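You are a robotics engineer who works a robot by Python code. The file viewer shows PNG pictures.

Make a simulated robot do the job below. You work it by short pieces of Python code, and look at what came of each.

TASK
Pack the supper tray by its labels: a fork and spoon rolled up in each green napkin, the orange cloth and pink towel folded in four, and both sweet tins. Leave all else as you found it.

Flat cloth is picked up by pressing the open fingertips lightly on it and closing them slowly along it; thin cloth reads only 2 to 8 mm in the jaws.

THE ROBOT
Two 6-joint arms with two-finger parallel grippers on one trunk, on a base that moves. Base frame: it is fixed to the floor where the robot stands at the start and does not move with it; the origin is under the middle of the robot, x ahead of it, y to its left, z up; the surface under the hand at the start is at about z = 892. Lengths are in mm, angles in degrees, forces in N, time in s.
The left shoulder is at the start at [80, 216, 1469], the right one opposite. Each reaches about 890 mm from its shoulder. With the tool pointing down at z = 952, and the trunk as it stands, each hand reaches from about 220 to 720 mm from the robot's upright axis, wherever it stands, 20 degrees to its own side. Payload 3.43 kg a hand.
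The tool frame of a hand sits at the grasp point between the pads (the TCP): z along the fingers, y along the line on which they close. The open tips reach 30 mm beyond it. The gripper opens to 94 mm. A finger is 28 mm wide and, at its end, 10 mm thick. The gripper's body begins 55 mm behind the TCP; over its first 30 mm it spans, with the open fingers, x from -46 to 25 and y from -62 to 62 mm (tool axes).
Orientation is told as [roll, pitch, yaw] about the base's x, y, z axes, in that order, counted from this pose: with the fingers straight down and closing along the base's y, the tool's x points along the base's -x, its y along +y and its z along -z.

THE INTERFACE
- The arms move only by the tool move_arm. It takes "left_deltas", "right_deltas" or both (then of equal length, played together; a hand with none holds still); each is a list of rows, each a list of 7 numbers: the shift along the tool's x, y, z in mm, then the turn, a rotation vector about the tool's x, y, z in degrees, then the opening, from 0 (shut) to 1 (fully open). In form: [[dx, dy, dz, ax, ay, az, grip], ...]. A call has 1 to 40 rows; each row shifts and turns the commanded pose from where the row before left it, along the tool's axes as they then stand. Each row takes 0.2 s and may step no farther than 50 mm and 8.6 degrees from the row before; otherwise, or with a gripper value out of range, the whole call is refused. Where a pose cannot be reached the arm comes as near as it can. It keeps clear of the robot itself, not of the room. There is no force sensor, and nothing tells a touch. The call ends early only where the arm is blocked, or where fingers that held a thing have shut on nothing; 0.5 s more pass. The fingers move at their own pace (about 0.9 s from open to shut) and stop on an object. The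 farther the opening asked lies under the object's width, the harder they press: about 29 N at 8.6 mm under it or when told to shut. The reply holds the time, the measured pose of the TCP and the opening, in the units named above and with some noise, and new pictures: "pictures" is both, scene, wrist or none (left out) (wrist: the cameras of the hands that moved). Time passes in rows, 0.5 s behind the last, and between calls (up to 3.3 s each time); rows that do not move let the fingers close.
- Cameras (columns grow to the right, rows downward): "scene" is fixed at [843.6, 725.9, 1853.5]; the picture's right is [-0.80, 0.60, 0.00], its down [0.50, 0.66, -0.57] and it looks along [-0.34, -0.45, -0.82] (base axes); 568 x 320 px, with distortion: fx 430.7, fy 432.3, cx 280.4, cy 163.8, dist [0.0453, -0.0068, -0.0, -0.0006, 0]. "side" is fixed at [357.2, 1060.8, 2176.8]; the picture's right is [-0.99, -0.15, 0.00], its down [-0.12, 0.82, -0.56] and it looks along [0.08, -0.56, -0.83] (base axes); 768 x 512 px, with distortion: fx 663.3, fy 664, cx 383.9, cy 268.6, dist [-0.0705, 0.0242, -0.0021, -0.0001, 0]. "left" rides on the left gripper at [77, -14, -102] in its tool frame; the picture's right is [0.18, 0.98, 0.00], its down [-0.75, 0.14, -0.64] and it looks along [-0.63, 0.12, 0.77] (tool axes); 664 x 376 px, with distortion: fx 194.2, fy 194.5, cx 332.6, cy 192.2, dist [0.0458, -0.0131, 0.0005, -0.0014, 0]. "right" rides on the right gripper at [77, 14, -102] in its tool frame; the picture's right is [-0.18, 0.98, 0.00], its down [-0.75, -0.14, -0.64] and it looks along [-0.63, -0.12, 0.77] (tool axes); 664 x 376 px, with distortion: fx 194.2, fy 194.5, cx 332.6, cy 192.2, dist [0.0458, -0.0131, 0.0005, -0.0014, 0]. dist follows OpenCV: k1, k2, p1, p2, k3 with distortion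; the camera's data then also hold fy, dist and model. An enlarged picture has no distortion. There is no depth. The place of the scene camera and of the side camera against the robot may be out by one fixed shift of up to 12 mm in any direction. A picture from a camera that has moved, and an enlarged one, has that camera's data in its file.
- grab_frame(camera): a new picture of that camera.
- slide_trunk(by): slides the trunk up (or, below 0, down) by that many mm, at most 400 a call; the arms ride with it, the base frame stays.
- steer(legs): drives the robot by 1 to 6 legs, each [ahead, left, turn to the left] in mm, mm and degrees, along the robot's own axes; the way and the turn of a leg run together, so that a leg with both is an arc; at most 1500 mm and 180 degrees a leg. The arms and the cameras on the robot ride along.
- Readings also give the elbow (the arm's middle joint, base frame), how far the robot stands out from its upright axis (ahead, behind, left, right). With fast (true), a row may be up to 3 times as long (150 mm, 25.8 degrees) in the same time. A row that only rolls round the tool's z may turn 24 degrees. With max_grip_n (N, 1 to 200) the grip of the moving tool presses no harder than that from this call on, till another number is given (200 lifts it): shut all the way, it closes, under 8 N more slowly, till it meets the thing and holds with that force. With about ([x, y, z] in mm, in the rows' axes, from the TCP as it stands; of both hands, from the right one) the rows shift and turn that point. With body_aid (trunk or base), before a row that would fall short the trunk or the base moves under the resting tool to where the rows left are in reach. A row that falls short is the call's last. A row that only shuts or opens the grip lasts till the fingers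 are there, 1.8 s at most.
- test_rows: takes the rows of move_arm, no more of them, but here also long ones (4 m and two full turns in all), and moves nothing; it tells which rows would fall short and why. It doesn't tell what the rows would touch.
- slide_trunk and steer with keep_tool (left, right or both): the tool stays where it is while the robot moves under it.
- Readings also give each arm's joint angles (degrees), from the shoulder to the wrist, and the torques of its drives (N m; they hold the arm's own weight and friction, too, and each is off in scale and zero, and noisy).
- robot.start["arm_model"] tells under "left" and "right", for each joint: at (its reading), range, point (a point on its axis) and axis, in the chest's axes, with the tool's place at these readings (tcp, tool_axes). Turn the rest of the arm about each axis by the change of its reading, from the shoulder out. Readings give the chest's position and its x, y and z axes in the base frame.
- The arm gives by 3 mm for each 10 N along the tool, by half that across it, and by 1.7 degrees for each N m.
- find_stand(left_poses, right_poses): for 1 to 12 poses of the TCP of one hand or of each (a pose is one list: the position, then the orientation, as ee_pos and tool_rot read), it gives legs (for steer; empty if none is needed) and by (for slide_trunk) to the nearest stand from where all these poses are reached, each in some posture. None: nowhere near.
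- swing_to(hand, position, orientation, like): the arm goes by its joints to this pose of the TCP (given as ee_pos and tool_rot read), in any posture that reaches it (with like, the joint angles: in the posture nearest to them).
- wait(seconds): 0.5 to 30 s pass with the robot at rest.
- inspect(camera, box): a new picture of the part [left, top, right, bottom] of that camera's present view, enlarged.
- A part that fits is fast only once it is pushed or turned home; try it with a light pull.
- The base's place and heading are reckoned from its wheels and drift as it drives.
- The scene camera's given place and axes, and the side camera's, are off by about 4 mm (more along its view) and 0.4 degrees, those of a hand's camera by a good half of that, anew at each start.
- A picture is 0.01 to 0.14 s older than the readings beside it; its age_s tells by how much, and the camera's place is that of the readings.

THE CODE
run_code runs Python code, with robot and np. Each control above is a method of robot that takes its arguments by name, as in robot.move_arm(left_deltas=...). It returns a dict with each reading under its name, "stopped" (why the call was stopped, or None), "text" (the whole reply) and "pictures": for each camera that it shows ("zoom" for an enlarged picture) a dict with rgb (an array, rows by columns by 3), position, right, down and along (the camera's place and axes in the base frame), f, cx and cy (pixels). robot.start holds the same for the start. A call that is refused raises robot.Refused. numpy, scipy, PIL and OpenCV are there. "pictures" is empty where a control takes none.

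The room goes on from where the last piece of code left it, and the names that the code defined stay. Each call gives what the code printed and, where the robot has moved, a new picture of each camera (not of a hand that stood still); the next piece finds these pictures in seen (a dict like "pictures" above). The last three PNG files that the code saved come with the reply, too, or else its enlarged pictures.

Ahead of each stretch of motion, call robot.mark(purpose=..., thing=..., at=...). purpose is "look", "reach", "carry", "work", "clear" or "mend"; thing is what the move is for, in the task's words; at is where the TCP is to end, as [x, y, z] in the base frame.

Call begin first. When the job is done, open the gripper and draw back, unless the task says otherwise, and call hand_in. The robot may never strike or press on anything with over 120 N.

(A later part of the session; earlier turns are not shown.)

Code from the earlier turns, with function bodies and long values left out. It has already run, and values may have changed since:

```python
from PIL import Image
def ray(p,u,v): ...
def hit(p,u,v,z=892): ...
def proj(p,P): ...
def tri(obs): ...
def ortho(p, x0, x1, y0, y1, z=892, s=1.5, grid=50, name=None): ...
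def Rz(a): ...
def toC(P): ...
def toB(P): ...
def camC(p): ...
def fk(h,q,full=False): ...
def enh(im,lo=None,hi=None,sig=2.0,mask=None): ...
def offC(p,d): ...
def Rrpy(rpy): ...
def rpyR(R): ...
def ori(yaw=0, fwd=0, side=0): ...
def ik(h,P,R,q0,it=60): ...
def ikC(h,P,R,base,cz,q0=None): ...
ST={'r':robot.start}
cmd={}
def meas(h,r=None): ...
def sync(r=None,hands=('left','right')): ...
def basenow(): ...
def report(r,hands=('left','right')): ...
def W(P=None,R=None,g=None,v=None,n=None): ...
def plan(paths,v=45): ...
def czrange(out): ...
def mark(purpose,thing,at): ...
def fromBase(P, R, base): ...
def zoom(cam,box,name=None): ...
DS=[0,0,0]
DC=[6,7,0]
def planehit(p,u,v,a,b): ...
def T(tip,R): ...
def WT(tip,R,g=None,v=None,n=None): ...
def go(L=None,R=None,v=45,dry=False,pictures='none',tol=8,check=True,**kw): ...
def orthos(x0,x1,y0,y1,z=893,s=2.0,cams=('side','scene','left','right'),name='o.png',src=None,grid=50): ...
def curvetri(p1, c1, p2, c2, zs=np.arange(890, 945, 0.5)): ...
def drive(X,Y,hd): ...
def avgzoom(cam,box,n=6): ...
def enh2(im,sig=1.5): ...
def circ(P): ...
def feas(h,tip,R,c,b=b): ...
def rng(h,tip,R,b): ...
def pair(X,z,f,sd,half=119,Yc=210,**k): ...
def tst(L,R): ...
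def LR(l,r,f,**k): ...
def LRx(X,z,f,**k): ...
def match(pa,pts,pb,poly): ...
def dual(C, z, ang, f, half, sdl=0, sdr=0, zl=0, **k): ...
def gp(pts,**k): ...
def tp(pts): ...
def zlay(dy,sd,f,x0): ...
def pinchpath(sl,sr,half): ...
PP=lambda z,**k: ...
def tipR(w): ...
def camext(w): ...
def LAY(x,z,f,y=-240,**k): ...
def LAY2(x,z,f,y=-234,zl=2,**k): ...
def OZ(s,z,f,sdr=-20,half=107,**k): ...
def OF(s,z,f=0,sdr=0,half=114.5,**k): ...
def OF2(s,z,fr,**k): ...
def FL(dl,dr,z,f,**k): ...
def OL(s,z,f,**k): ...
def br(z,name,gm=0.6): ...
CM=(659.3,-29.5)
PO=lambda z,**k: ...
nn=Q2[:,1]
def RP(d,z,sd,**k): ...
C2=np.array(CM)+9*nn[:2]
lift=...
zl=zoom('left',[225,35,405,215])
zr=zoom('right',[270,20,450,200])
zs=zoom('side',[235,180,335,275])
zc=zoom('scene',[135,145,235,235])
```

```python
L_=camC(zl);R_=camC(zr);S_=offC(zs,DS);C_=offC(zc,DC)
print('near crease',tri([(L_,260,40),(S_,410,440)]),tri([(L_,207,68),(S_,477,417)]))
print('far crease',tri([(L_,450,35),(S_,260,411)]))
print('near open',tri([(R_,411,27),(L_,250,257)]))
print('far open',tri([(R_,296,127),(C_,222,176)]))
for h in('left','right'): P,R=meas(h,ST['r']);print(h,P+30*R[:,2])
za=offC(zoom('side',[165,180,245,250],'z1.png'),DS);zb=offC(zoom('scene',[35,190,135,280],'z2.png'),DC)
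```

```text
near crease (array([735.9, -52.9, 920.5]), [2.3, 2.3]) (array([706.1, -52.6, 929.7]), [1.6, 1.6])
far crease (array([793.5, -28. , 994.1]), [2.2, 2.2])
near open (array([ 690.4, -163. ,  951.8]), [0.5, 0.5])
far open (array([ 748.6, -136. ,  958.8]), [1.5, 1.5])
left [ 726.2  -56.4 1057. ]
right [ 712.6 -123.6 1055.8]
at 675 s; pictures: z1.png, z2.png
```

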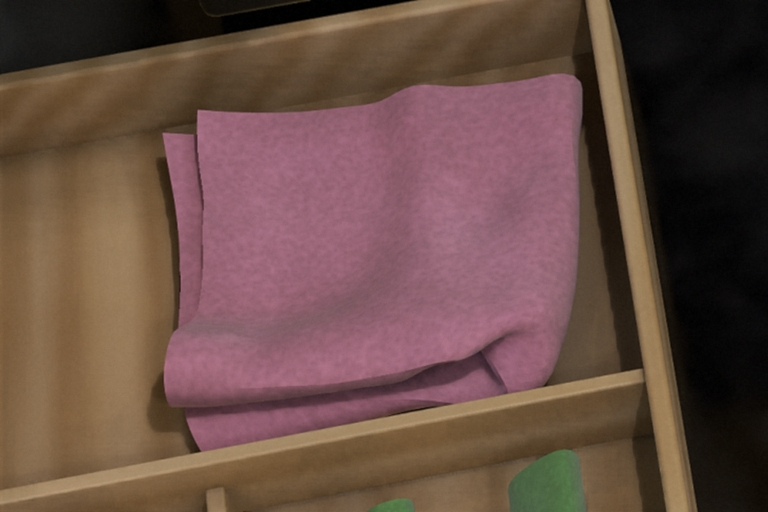

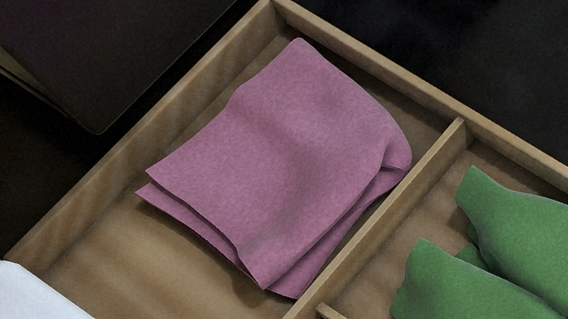

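```python
print(tri([(za,198,110),(zb,146,170)]),tri([(za,163,133),(zb,135,194)]),tri([(za,572,76),(zb,299,39)]),tri([(za,481,351),(zb,381,168)]))
match(za,[(167,360),(166,385),(175,405),(195,315)],zb,[(146,170),(200,212),(238,248),(240,262),(255,283),(268,290)])
match(za,[(260,112),(340,106),(415,86),(480,85)],zb,[(146,170),(190,137),(222,110),(236,88),(265,65),(299,39)])
```

```text
(array([ 972.6, -317.6,  926.7]), [2.2, 2.2]) (array([ 987. , -318.6,  916.7]), [1.6, 1.6]) (array([ 848.1, -308.7,  920.1]), [1.5, 1.5]) (array([ 890.4, -193.6,  920.3]), [0.1, 0.1])
(167, 360) (array([ 989. , -205. ,  930.8]), [0.0, 0.0])
(166, 385) (array([ 990. , -195.1,  930.4]), [0.0, 0.0])
(175, 405) (array([ 989.3, -194.8,  920.9]), [0.8, 0.8])
(195, 315) (array([ 980.6, -228.6,  922.9]), [0.0, 0.0])
(260, 112) (array([ 962.3, -357.7,  874.4]), [0.0, 0.0])
(340, 106) (array([ 932.3, -341.2,  888.2]), [0.0, 0.0])
(415, 86) (array([ 903.3, -326.2,  907.8]), [0.0, 0.0])
(480, 85) (array([ 885.4, -352.4,  874.2]), [0.0, 0.0])
at 675 s; pictures: none, as the robot has not moved
```

```python
def LAY3(x,z,f,y=-235,dz=6,dx=0,sl=-30,sr=-3,**k):
    Qq=Rz(-5);return WT([x-dx,y+34,z+dz],Qq@ori(-90,f,sl),**k),WT([x+dx,y-34,z-dz],Qq@ori(90,f,sr),**k)
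mark('carry','orange cloth',(1005,-235,1062))
r=robot.slide_trunk(by=-110,keep_tool='both');sync(r);report(r)
for h in cmd: cmd[h][2]=0.0
p=[LAY3(810,1075,42,y=-165,dz=3,sl=-24,sr=7,v=28),LAY3(920,1075,50,y=-228,v=28),LAY3(1000,1062,54,v=22),LAY3(1030,1042,55,v=14)]
print([round(camext(q[1])) for q in p]);print(tp(p+[LAY3(1032,1014,55),LAY3(990,1005,53),LAY3(940,975,46,dx=3),LAY3(905,936,38,dz=2,dx=6)]))
```

```text
t 677.0 stopped: None | base [ 167.6 -134.    -5.6] cz 1397.1
  left [ 713.9  -44.3 1082. ] err [0. 0. 0.] rot err [0. 0. 0.] gap 3.2 q [1.4, 11.8, 0.0, 123.5, 22.6, -105.6, -89.1] tq [0.29, 10.1, -1.3, 5.24, 0.29, 0.67, -0.06]
  right [ 697.4 -129.4 1081. ] err [0. 0. 0.] rot err [0. 0. 0.] gap 3.5 q [-34.0, 18.8, 0.0, 113.3, -4.7, -98.6, -58.1] tq [0.34, 13.75, -0.21, 6.14, -0.13, 0.68, 0.01]
[-313, -349, -356, -356]
every row is in reach
at 677 s; pictures: scene, side
```

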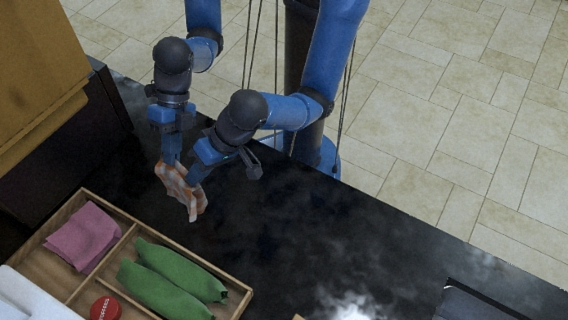

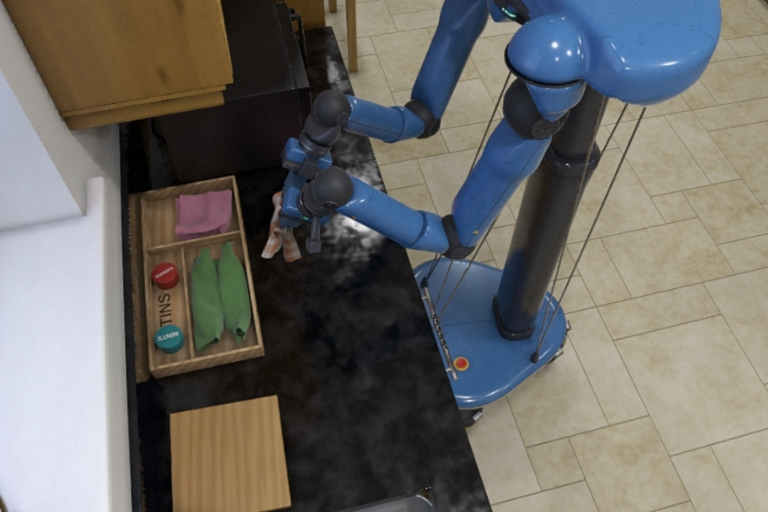

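```python
gp(p)
zl=zoom('left',[200,40,460,220]);zr=zoom('right',[240,20,500,200]);zs=zoom('side',[110,140,250,270],'z3.png')
br(zl,'z1.png',.75);br(zr,'z2.png',.7)
```

```text
t 680.9 stopped: None | base [ 167.6 -134.    -5.6] cz 1397.1
  left [1010.5 -183.7 1060.5] err [ 0.4  0.5 -2.4] rot err [-0.1  0.3 -0. ] gap 3.0 q [-6.8, 49.6, 0.0, 42.1, 37.8, -41.1, -115.3] tq [1.1, 21.26, -1.14, 7.59, 0.38, 0.8, -0.05]
  right [1005.6 -264.6 1051.6] err [-0.1  0.7 -1.6] rot err [-0.1  0.4  0.3] gap 3.5 q [-17.2, 51.5, 0.0, 39.8, -25.0, -40.9, -61.2] tq [1.67, 23.87, -0.11, 7.39, -0.49, 0.61, -0.05]
at 681 s; pictures: scene, right, left, side, z3.png, z1.png, z2.png
```

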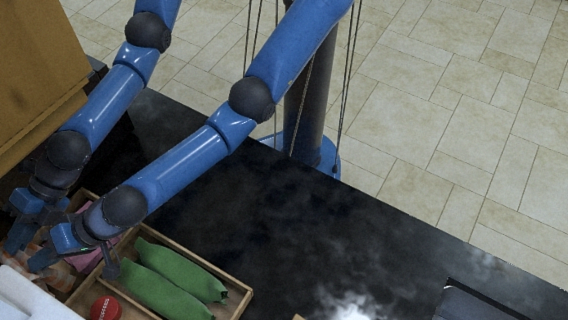

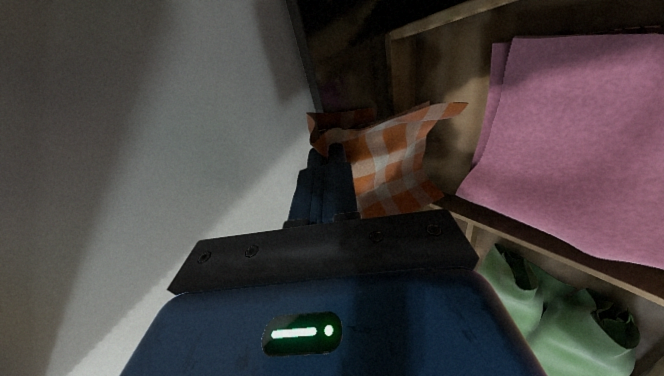

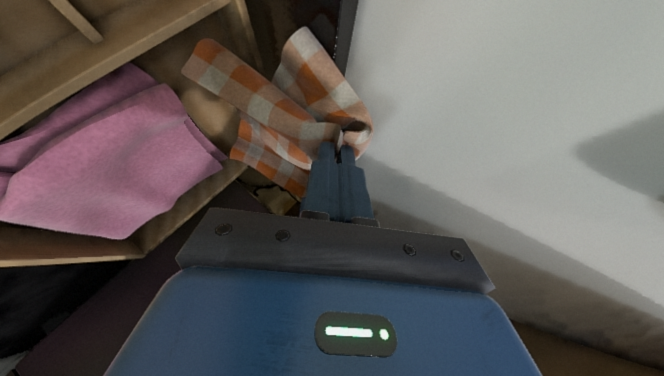

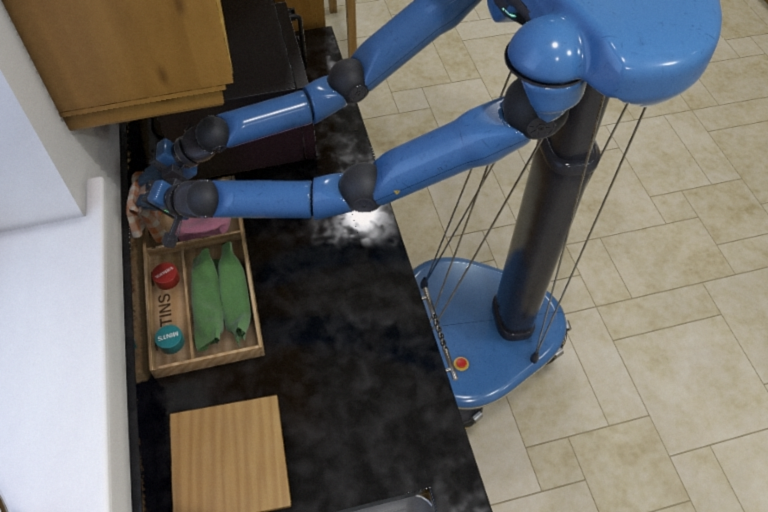

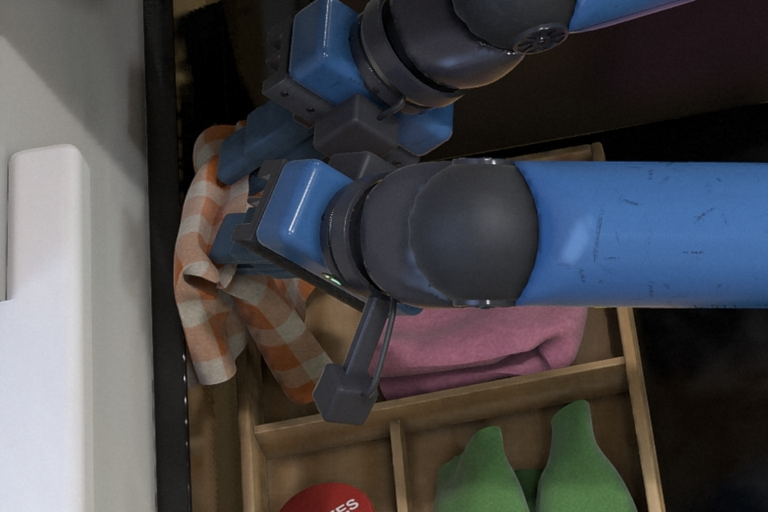

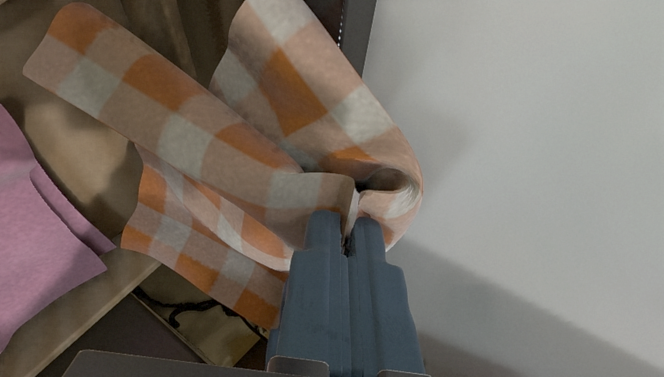

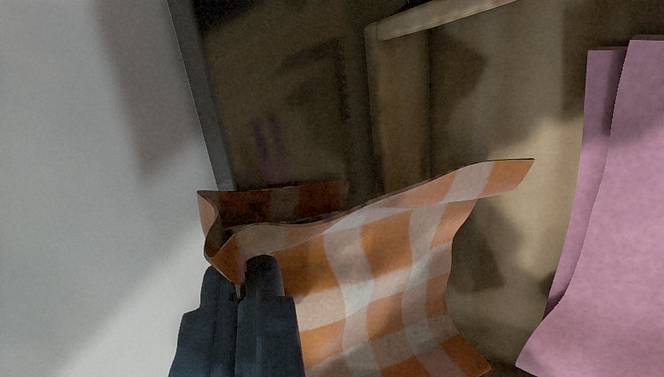

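```python
L_=camC(zl);R_=camC(zr);S_=offC(zs,DS)
print('near open',tri([(R_,533,160),(L_,122,246)]))
print('near inner corner?',tri([(R_,478,200),(L_,141,150)]))
print('near crease',tri([(L_,70,3),(S_,303,404)]),tri([(L_,24,73),(R_,490,372)]))
print('far open',hit(R_,347,182,940))
```

```text
near open (array([ 985. , -286.9,  938.3]), [1.6, 1.6])
near inner corner? (array([1024.5, -264.1,  914.1]), [2.9, 2.9])
near crease (array([1038.1, -203.6,  892.8]), [1.3, 1.3]) (array([ 998.8, -184.6,  930.6]), [0.5, 0.5])
far open [1077.5 -278.7  940. ]
at 681 s; pictures: none, as the robot has not moved
```

```python
mark('work','orange cloth',(890,-235,965))
lay=[LAY3(1039,1034,57,dz=7,v=8),LAY3(1039,1017,57,dz=9,v=9),LAY3(1005,1010,55,dz=8,v=13),LAY3(968,998,51,dz=6,dx=2,v=13),LAY3(935,973,46,dz=4,dx=4,v=13)]
print(tp(lay));gp(lay)
zl=zoom('left',[230,30,490,210]);zr=zoom('right',[200,40,460,220]);zc=zoom('scene',[0,180,140,305],'z3.png')
br(zl,'z1.png',.75);br(zr,'z2.png',.7)
```

```text
every row is in reach
t 685.1 stopped: None | base [ 167.6 -134.    -5.6] cz 1394.7
  left [ 913.2 -184.8  993.7] err [-0.5 -0.4 -1.3] rot err [ 0.1 -0.1  0.2] gap 3.0 q [-9.0, 31.8, 0.0, 66.8, 28.7, -53.0, -100.9] tq [0.55, 17.84, -1.14, 6.69, 0.43, 0.68, -0.05]
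  right [ 917.2 -264.8  988.9] err [-0.5  0.8 -0.9] rot err [-0.3  0.1 -0.1] gap 3.5 q [-18.5, 35.2, 0.0, 63.5, -19.1, -56.4, -66.6] tq [1.26, 20.25, -0.19, 7.79, -0.4, 0.55, -0.04]
at 685 s; pictures: scene, right, left, side, z3.png, z1.png, z2.png
```

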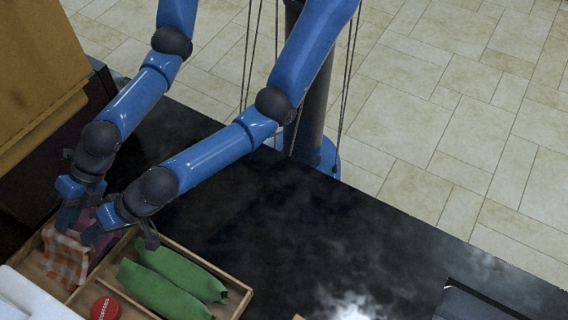

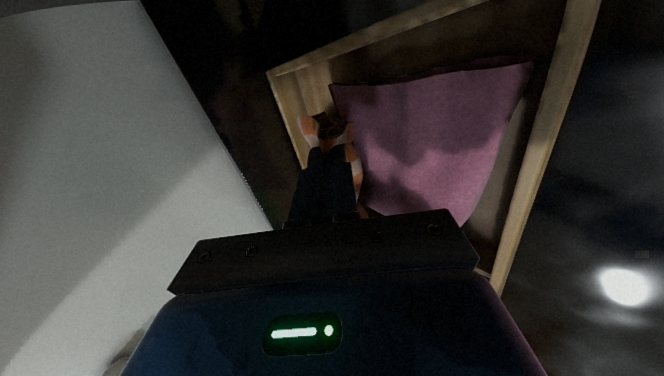

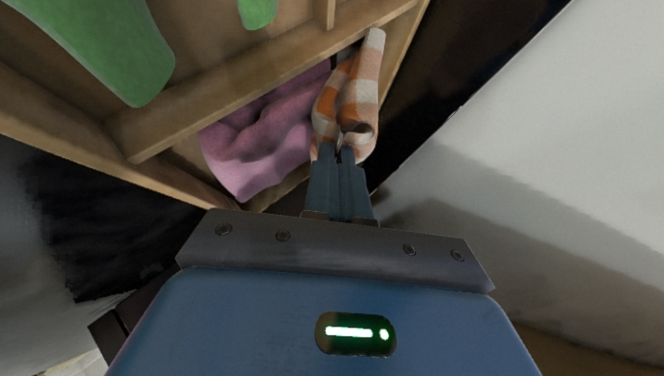

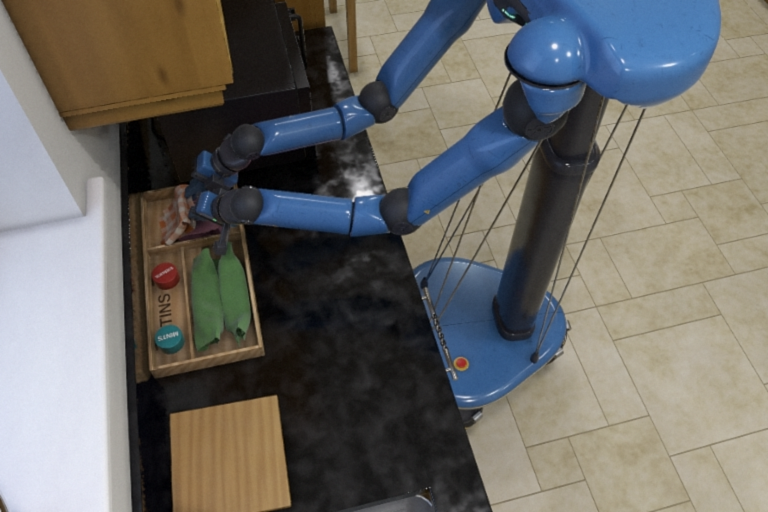

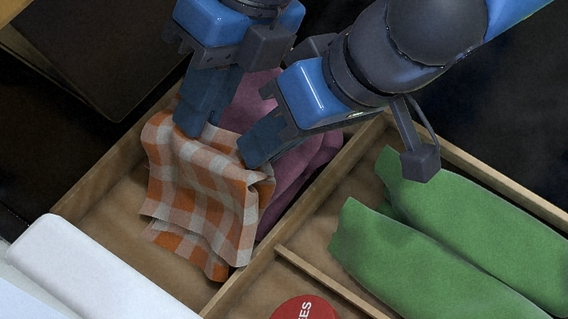

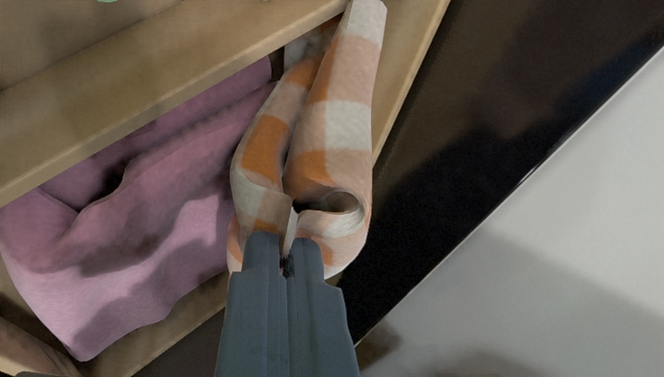

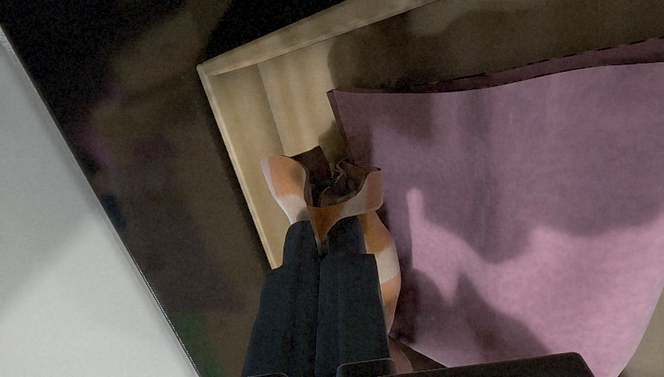

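```python
lay=[LAY3(910,953,42,y=-240,dz=3,dx=5,v=11),LAY3(892,938,40,y=-243,dz=2,dx=6,v=8)]
print([round(camext(q[1])) for q in lay],tp(lay));gp(lay)
zl=zoom('left',[260,30,520,210]);zr=zoom('right',[200,60,420,210]);zc=zoom('scene',[10,185,130,295],'z3.png')
br(zl,'z1.png',.75);br(zr,'z2.png',.6)
```

```text
[-363, -366] every row is in reach
t 687.0 stopped: None | base [ 167.6 -134.    -5.6] cz 1394.7
  left [ 870.1 -192.9  958.5] err [-0.6 -0.3 -1.4] rot err [-0.2 -0.3  0.1] gap 3.0 q [-10.7, 26.6, 0.0, 71.1, 27.0, -56.2, -96.1] tq [0.96, 15.52, -1.48, 6.83, 0.52, 0.57, -0.11]
  right [ 878.6 -273.6  957.9] err [-0.4  0.1 -1. ] rot err [-0.1  0.1  0.3] gap 3.5 q [-17.8, 30.1, 0.0, 69.2, -15.5, -62.2, -69.7] tq [1.29, 18.71, -0.16, 7.35, -0.49, 0.44, -0.04]
at 687 s; pictures: scene, right, left, side, z3.png, z1.png, z2.png
```

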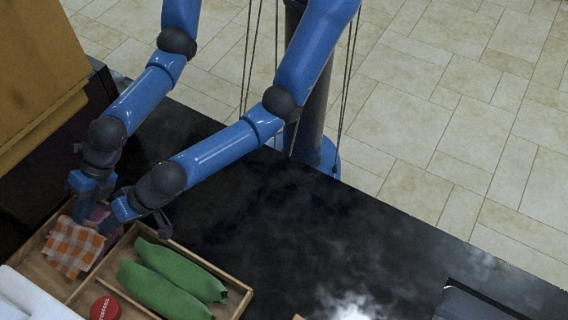

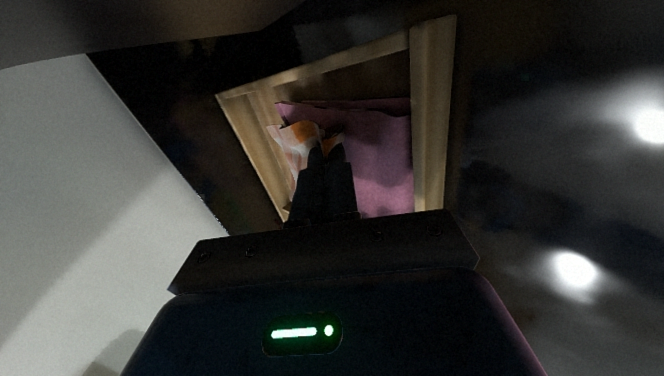

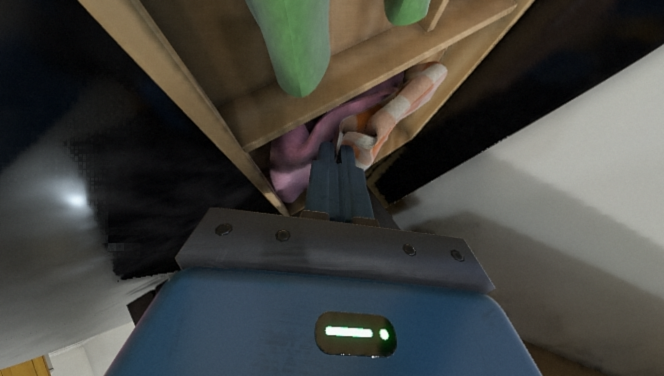

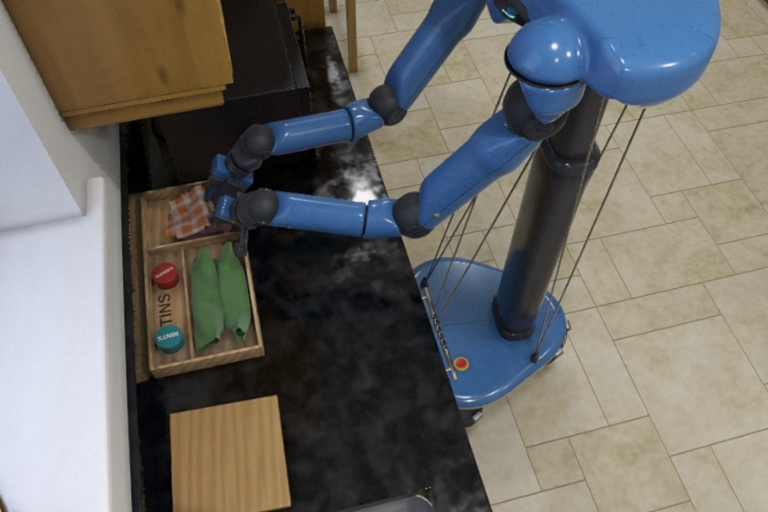

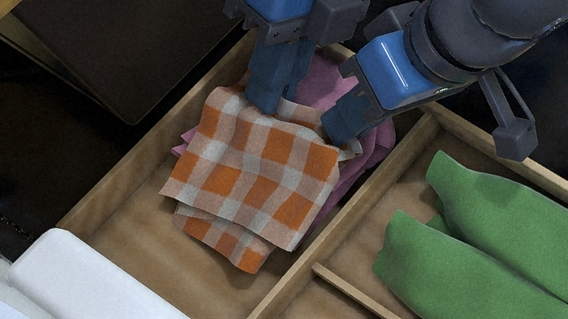

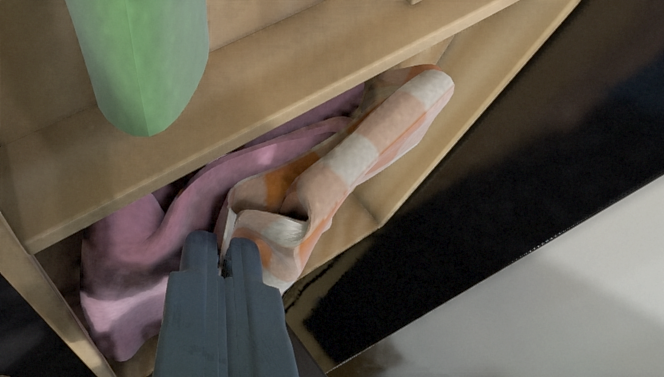

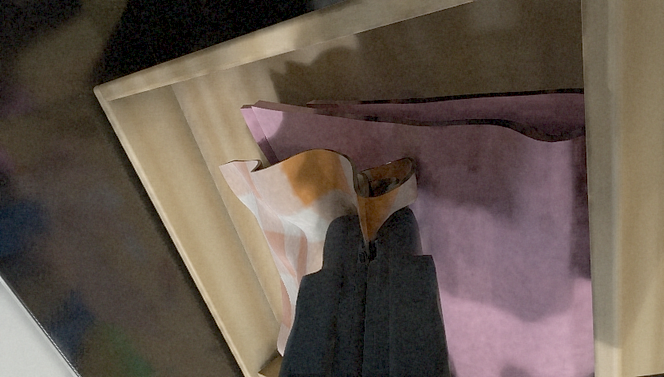

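```python
orthos(850,1070,-350,-150,925,4,['side','scene'],'o1.png',50)
br(zoom('scene',[35,235,95,285]),'z2.png',.7);br(zoom('right',[255,105,355,165]),'z1.png',.5)
```

```text
at 687 s; pictures: o1.png, z2.png, z1.png
```

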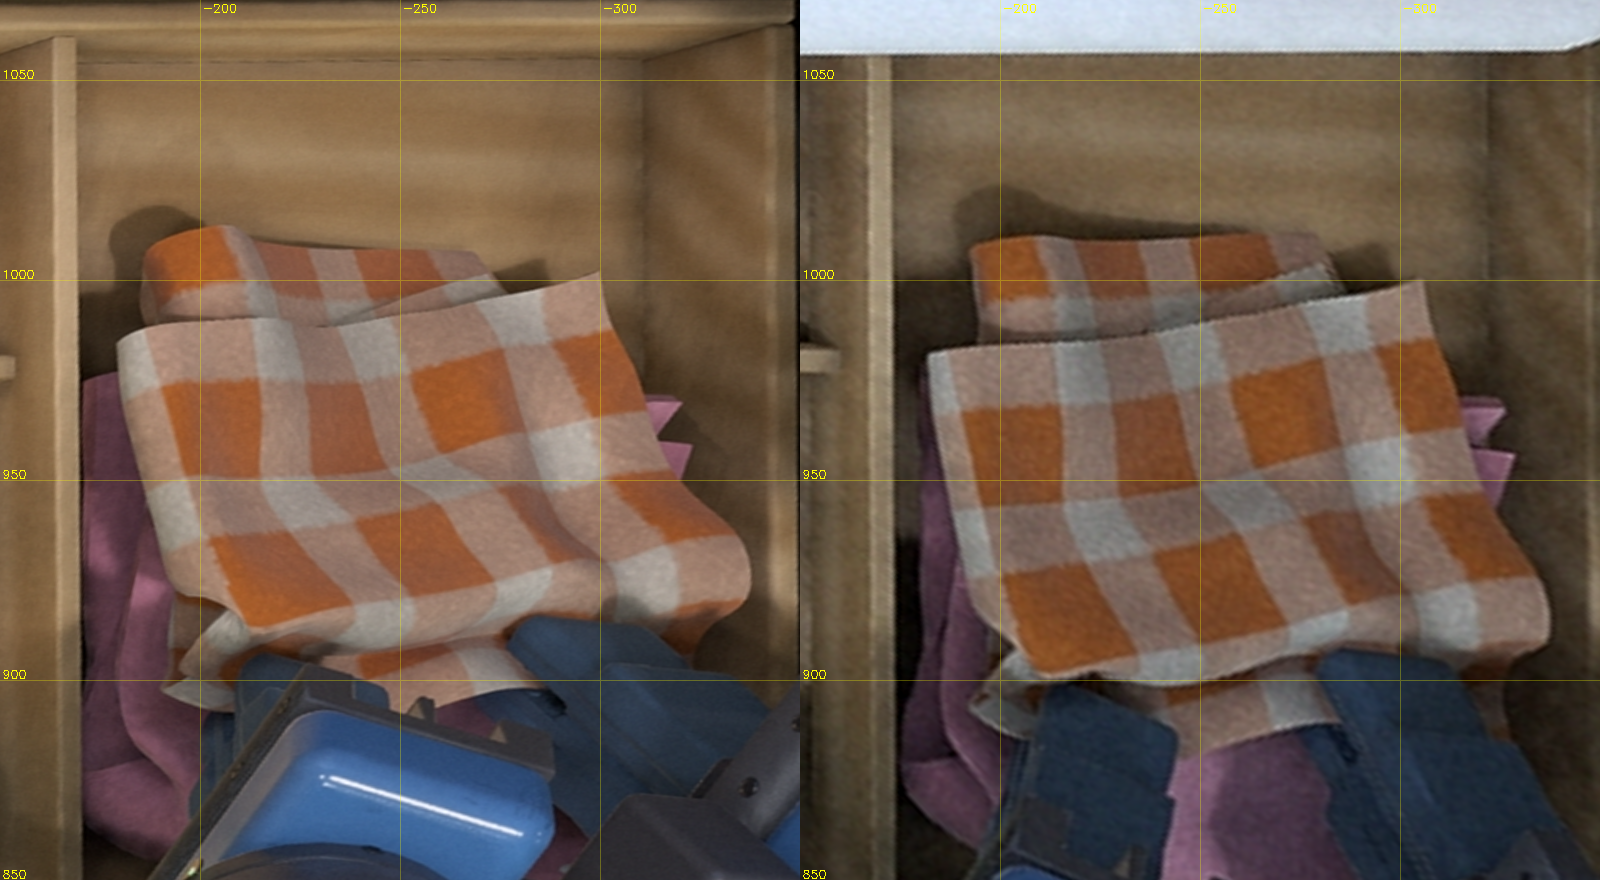

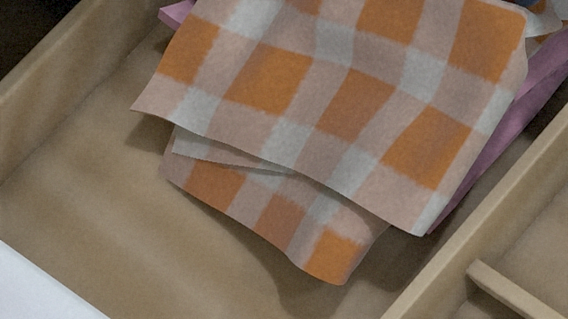

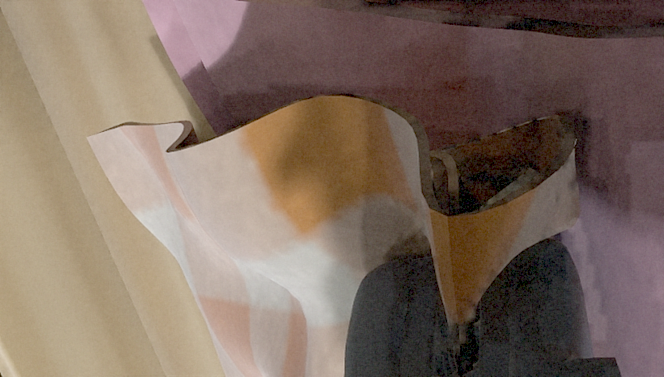

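```python
lay=[LAY3(872,940,42,y=-245,dz=1,dx=4,v=8)]
print([round(camext(q[1])) for q in lay],tp(lay));gp(lay)
orthos(830,1050,-350,-150,925,4,['side','scene'],'o1.png',50)
br(zoom('left',[300,50,460,190]),'z2.png',.7);br(zoom('right',[245,95,365,170]),'z1.png',.5)
```

```text
[-368] every row is in reach
t 688.2 stopped: None | base [ 167.6 -134.    -5.6] cz 1394.7
  left [ 851.4 -194.5  959.3] err [-0.6  0.  -1. ] rot err [-0.1  0.3  0.1] gap 3.0 q [-11.6, 22.9, 0.0, 76.6, 25.9, -56.2, -95.0] tq [0.61, 15.11, -1.2, 6.34, 0.59, 0.56, -0.11]
  right [ 855.8 -275.3  960.9] err [-0.4  0.4 -0.4] rot err [-0.   0.2 -0.1] gap 3.5 q [-18.4, 25.3, 0.0, 76.9, -16.4, -63.5, -69.1] tq [0.52, 18.12, 0.01, 7.46, -0.44, 0.69, 0.05]
at 688 s; pictures: scene, right, left, side, o1.png, z2.png, z1.png
```

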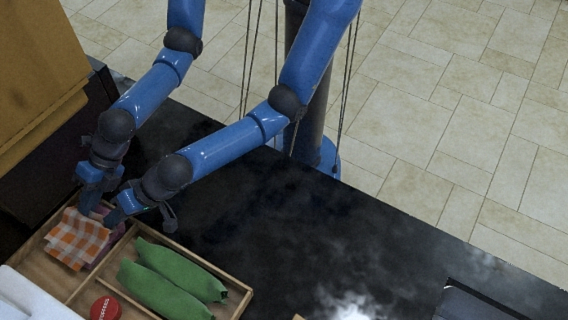

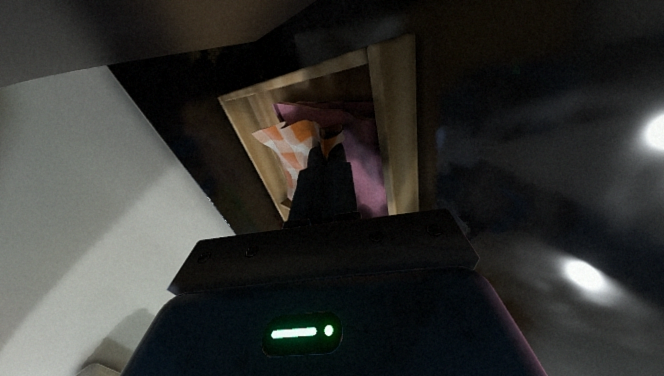

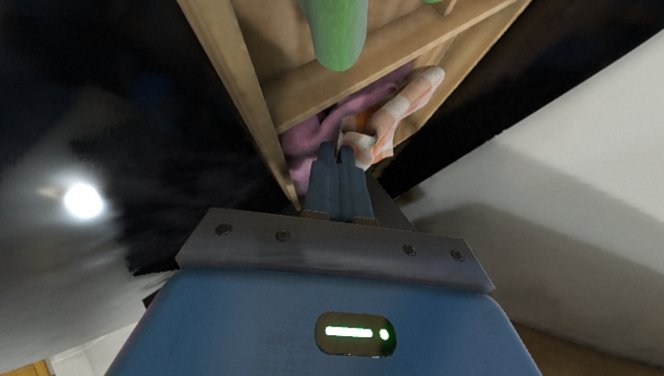

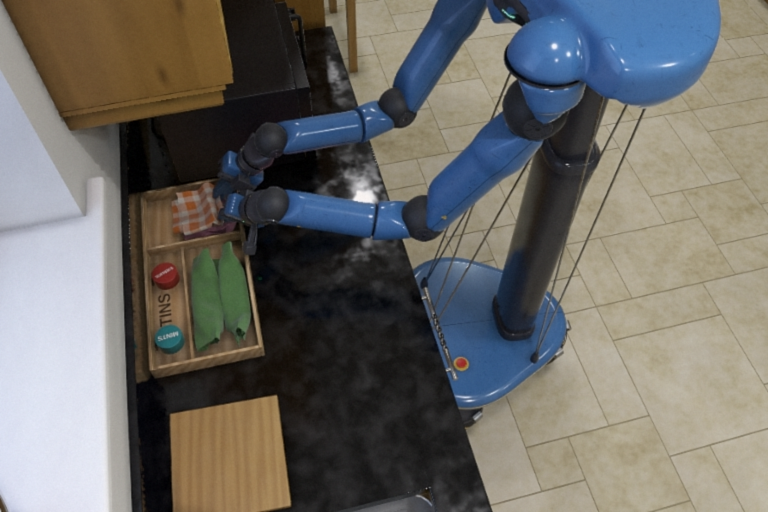

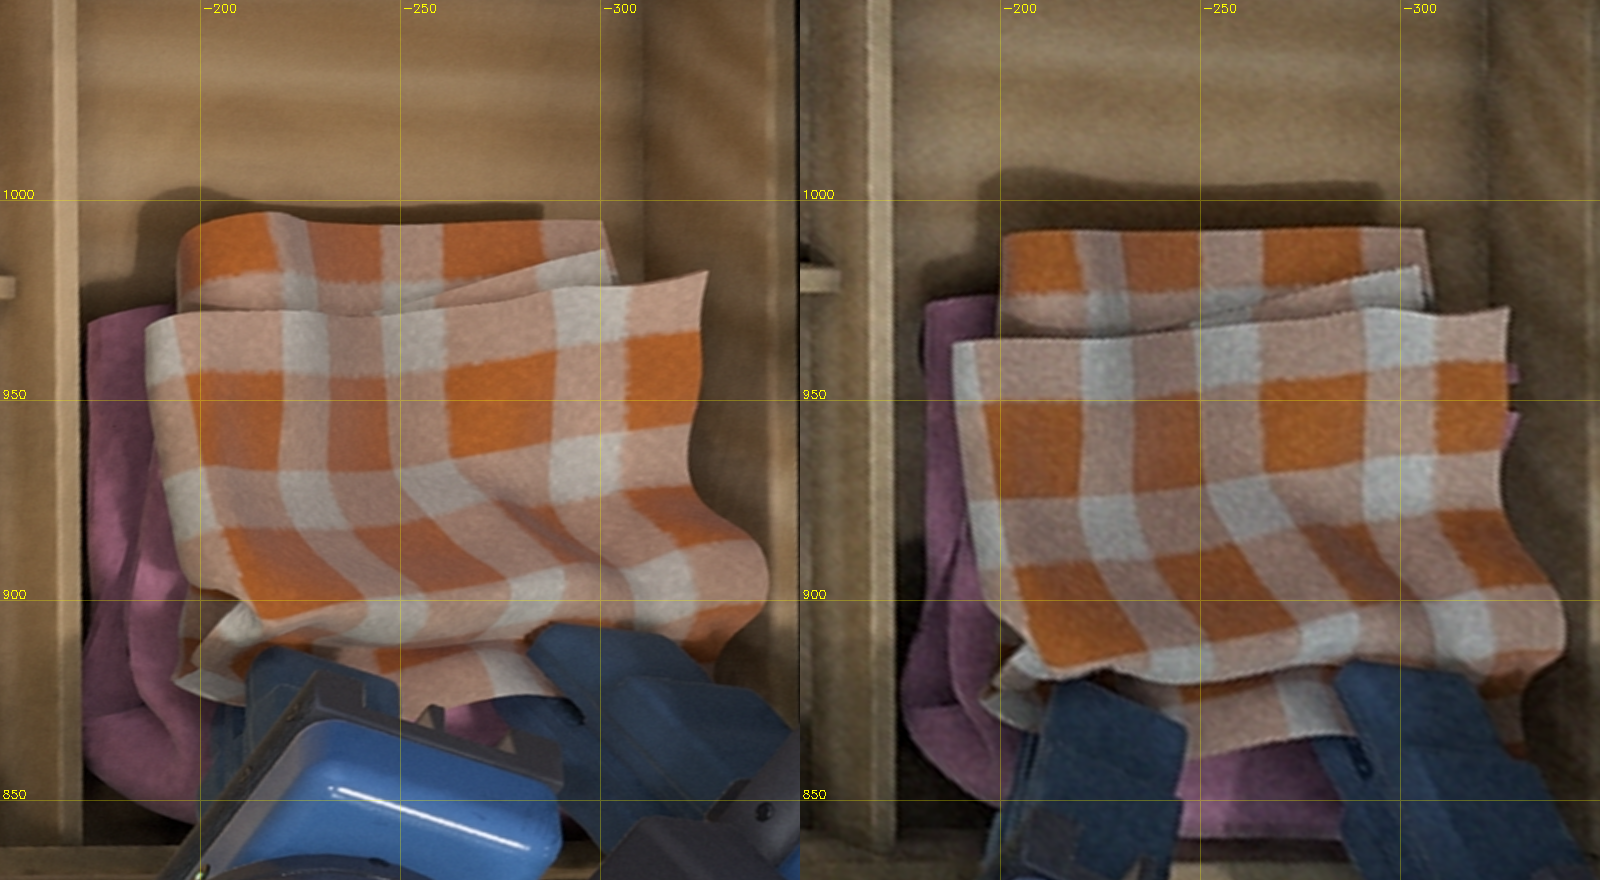

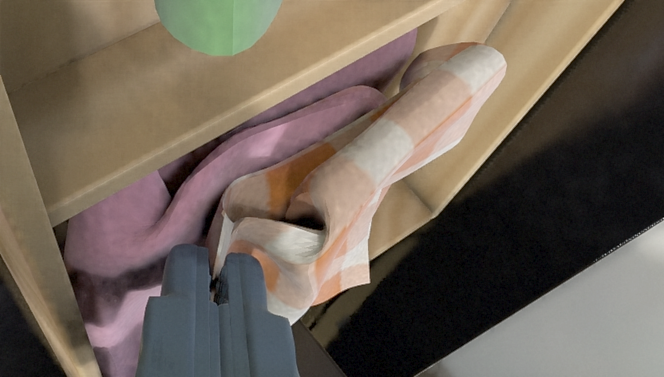

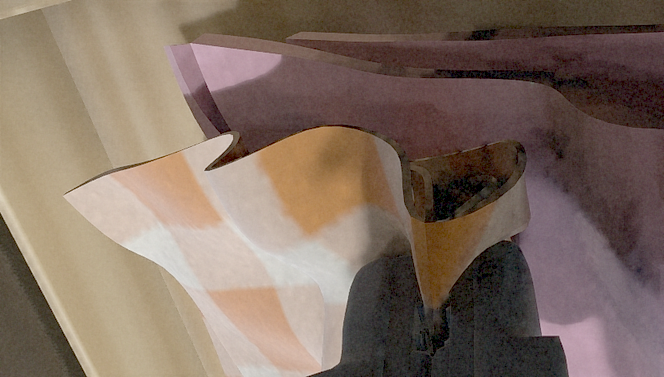

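```python
up=[LAY3(872,975,38,y=-243,dz=3,dx=2,v=14),LAY3(862,1030,33,y=-240,dz=5,v=18),LAY3(850,1068,30,y=-238,dz=6,v=18)]
print([round(camext(q[1])) for q in up],tp(up))
bb=basenow()[0]
for k,(l,r) in {'hang850 f30':LAY3(850,1068,30),'hang820 f30':LAY3(820,1060,30),'f 975 25':LAY3(975,935,25),'f 975 30':LAY3(975,935,30),'f 1005 30':LAY3(1005,925,30),'f 1005 36':LAY3(1005,925,36),'f 1030 40':LAY3(1030,925,40),'b 1000 35':LAY3(1000,1040,35)}.items():
    print(k,rng('left',*tipR(l),bb),rng('right',*tipR(r),bb))
```

```text
[-366, -364, -363] every row is in reach
hang850 f30 (1160, 1510) (1240, 1510)
hang820 f30 (1180, 1510) (1270, 1510)
f 975 25 (1160, 1340) (1160, 1320)
f 975 30 (1160, 1370) (1160, 1360)
f 1005 30 (1160, 1270) (1160, 1240)
f 1005 36 (1160, 1320) (1160, 1310)
f 1030 40 (1160, 1270) (1160, 1260)
b 1000 35 (1160, 1440) (1160, 1430)
at 688 s; pictures: scene, side
```

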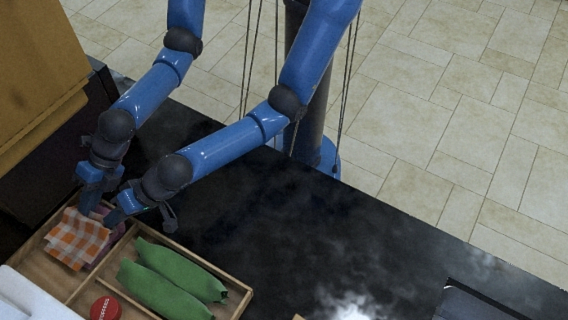

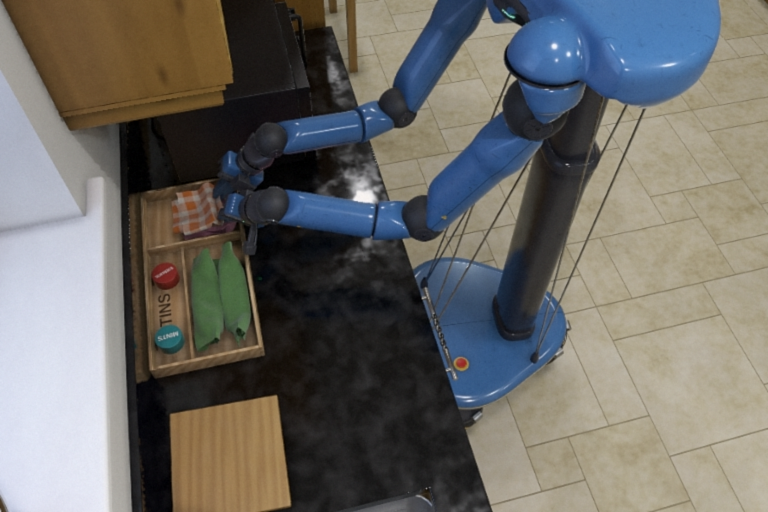

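```python
mark('mend','orange cloth',(852,-243,1005))
gp([LAY3(870,982,36,y=-243,dz=3,dx=2,v=14)])
br(zoom('right',[250,75,400,195]),'z1.png',.5);br(zoom('left',[270,40,440,190]),'z2.png',.7)
```

```text
t 689.6 stopped: None | base [ 167.6 -134.    -5.6] cz 1394.6
  left [ 853.1 -192.6 1004.6] err [-1.   0.1 -1.4] rot err [ 0.  -0.1  0.2] gap 3.0 q [-11.1, 26.5, 0.0, 81.2, 24.2, -68.8, -88.7] tq [0.53, 16.64, -0.98, 6.87, 0.53, 0.74, -0.08]
  right [ 854.  -273.8 1002.6] err [-0.6  0.1 -0.6] rot err [-0.1  0.   0.1] gap 3.5 q [-18.1, 29.1, 0.0, 80.6, -13.4, -76.2, -72.6] tq [0.55, 17.82, -0.11, 7.25, -0.44, 0.63, 0.05]
at 690 s; pictures: scene, right, left, side, z1.png, z2.png
```

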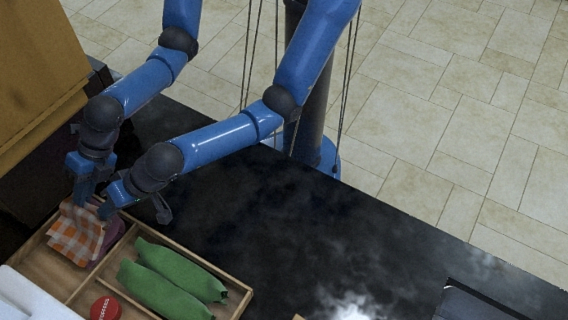

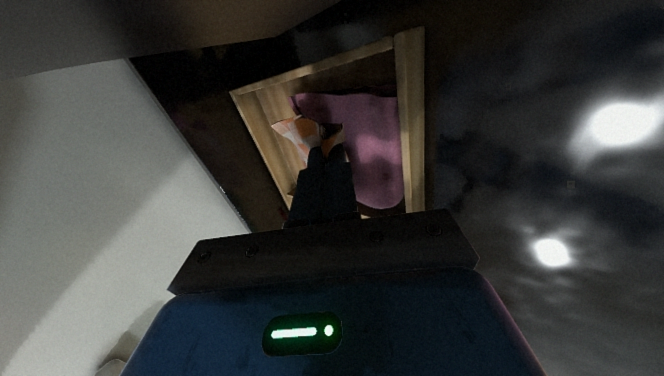

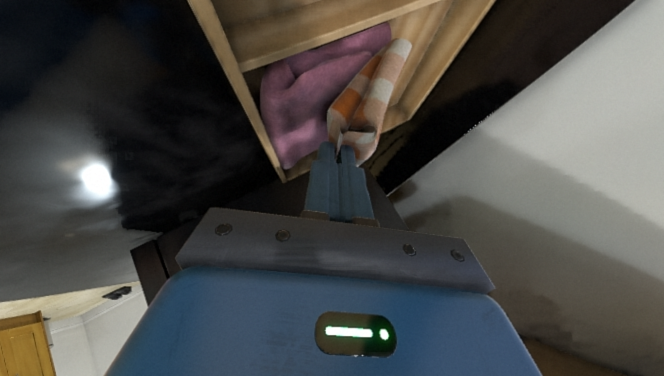

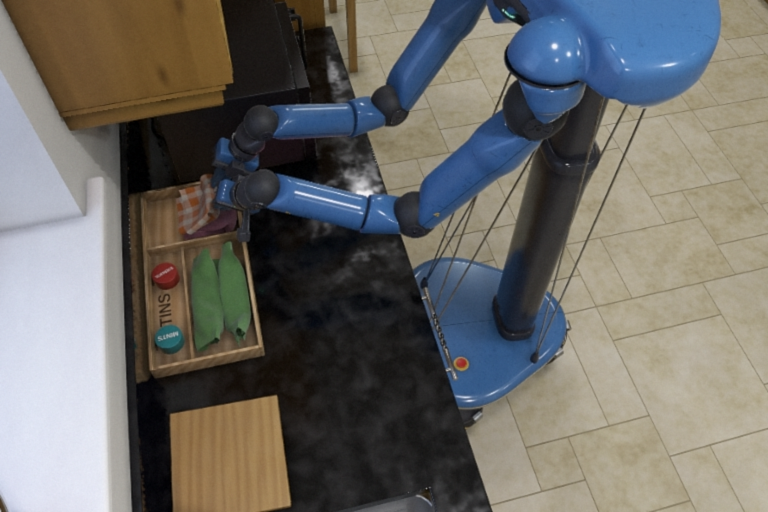

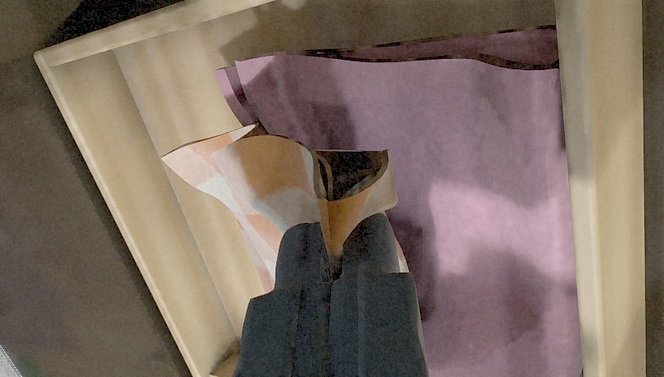

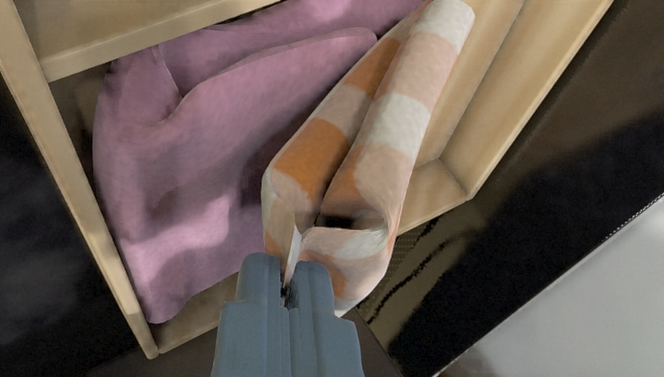

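```python
zr=zoom('right',[250,75,400,195]);R_=camC(zr);print(R_['position'])
for uv in [(387,150),(350,150),(315,150),(163,157),(253,125),(330,200)]:
    print(uv,[hit(R_,*uv,z).round().tolist() for z in (975,960,945,930)])
br(zoom('right',[295,105,355,150]),'z1.png',.42);zs=zoom('side',[170,170,240,245],'z2.png');zc=zoom('scene',[35,185,125,275],'z3.png')
```

```text
[ 773.7 -339.2 1080.3]
(387, 150) [[856.0, -305.0, 975.0], [868.0, -300.0, 960.0], [880.0, -295.0, 945.0], [891.0, -290.0, 930.0]]
(350, 150) [[866.0, -305.0, 975.0], [879.0, -300.0, 960.0], [892.0, -295.0, 945.0], [906.0, -291.0, 930.0]]
(315, 150) [[876.0, -306.0, 975.0], [891.0, -301.0, 960.0], [906.0, -296.0, 945.0], [920.0, -291.0, 930.0]]
(163, 157) [[936.0, -306.0, 975.0], [959.0, -302.0, 960.0], [982.0, -297.0, 945.0], [1006.0, -292.0, 930.0]]
(253, 125) [[894.0, -313.0, 975.0], [911.0, -309.0, 960.0], [929.0, -305.0, 945.0], [946.0, -301.0, 930.0]]
(330, 200) [[876.0, -294.0, 975.0], [891.0, -287.0, 960.0], [905.0, -281.0, 945.0], [920.0, -274.0, 930.0]]
at 690 s; pictures: z1.png, z2.png, z3.png
```

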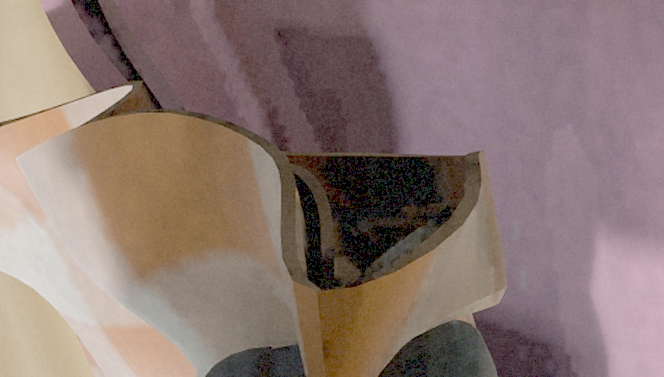

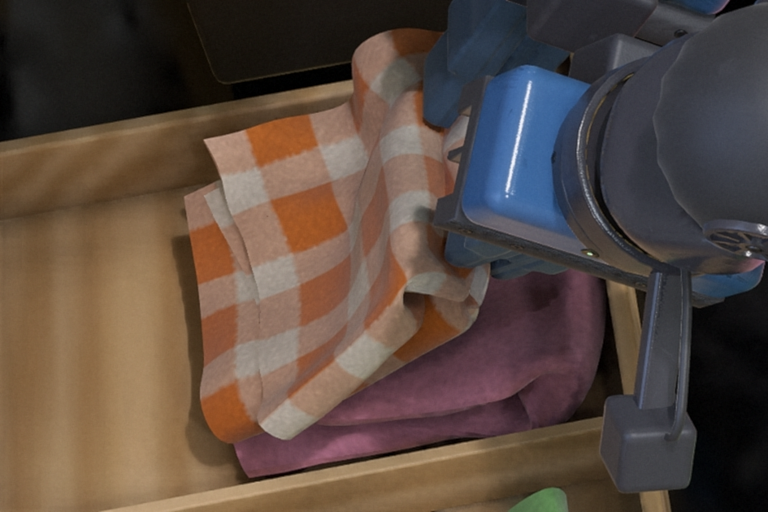

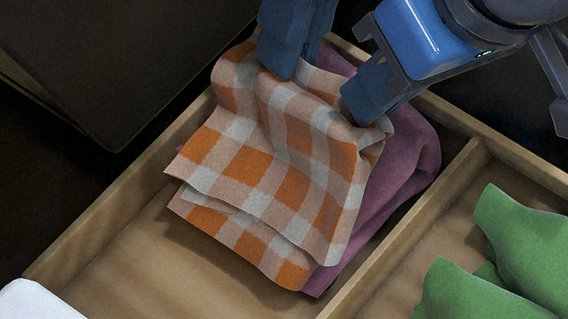

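```python
mark('work','orange cloth',(860,-240,958))
gp([LAY3(876,955,40,y=-241,dz=2,dx=3,v=12),LAY3(880,936,44,y=-240,dz=1,dx=4,v=9)])
mark('clear','orange cloth',(770,-205,1030))
p=[LAY3(880,939,42,y=-240,dz=1,dx=4,g=16,n=3),LAY3(858,960,40,y=-240,dz=1,dx=4,g=18,v=9),LAY3(835,985,36,y=-236,dz=1,dx=2,g=22,v=16),(WT([775,-135,1015],ori(-90,30,-15),g=40,v=28),WT([775,-250,1015],ori(90,30,-3),g=40,v=28))]
print([round(camext(q[1])) for q in p],tp(p));gp(p,max_grip_n=200)
orthos(820,1070,-350,-150,925,3.8,['side','scene'],'o1.png',50)
br(zoom('right',[170,50,370,200]),'z1.png',.6);br(zoom('left',[310,70,470,200]),'z2.png',.7)
```

```text
t 691.5 stopped: None | base [ 167.6 -134.    -5.6] cz 1394.7
  left [ 858.2 -189.9  955.2] err [-1.1 -0.4 -0.5] rot err [ 0.1  0.3 -0.1] gap 3.0 q [-11.0, 23.1, 0.0, 74.9, 27.1, -53.6, -97.8] tq [0.52, 15.32, -1.35, 6.03, 0.44, 0.57, -0.1]
  right [ 862.8 -270.1  956.1] err [-0.6  0.6 -0.5] rot err [-0.  -0.1  0.1] gap 3.5 q [-19.0, 25.6, 0.0, 74.6, -17.9, -59.6, -67.4] tq [0.86, 17.29, -0.13, 7.77, -0.32, 0.55, -0.05]
[-363, -363, -360, -347] every row is in reach
t 694.9 stopped: None | base [ 167.6 -134.    -5.7] cz 1394.6
  left [ 760.3 -127.4 1038.8] err [-0.2 -0.2 -1.3] rot err [-0.   0.1  0. ] gap 40.3 q [-13.9, 15.9, 0.0, 109.6, 4.7, -92.6, -72.7] tq [-0.19, 12.69, -1.03, 5.67, 0.13, 0.49, -0.11]
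  right [ 759.9 -248.8 1040.4] err [-0.1 -0.4 -0.5] rot err [-0.2  0.  -0.2] gap 40.3 q [-22.1, 21.1, 0.0, 103.1, -11.3, -95.9, -76.8] tq [0.68, 15.78, -0.12, 6.6, -0.16, 0.49, 0.0]
at 695 s; pictures: scene, right, left, side, o1.png, z1.png, z2.png
```

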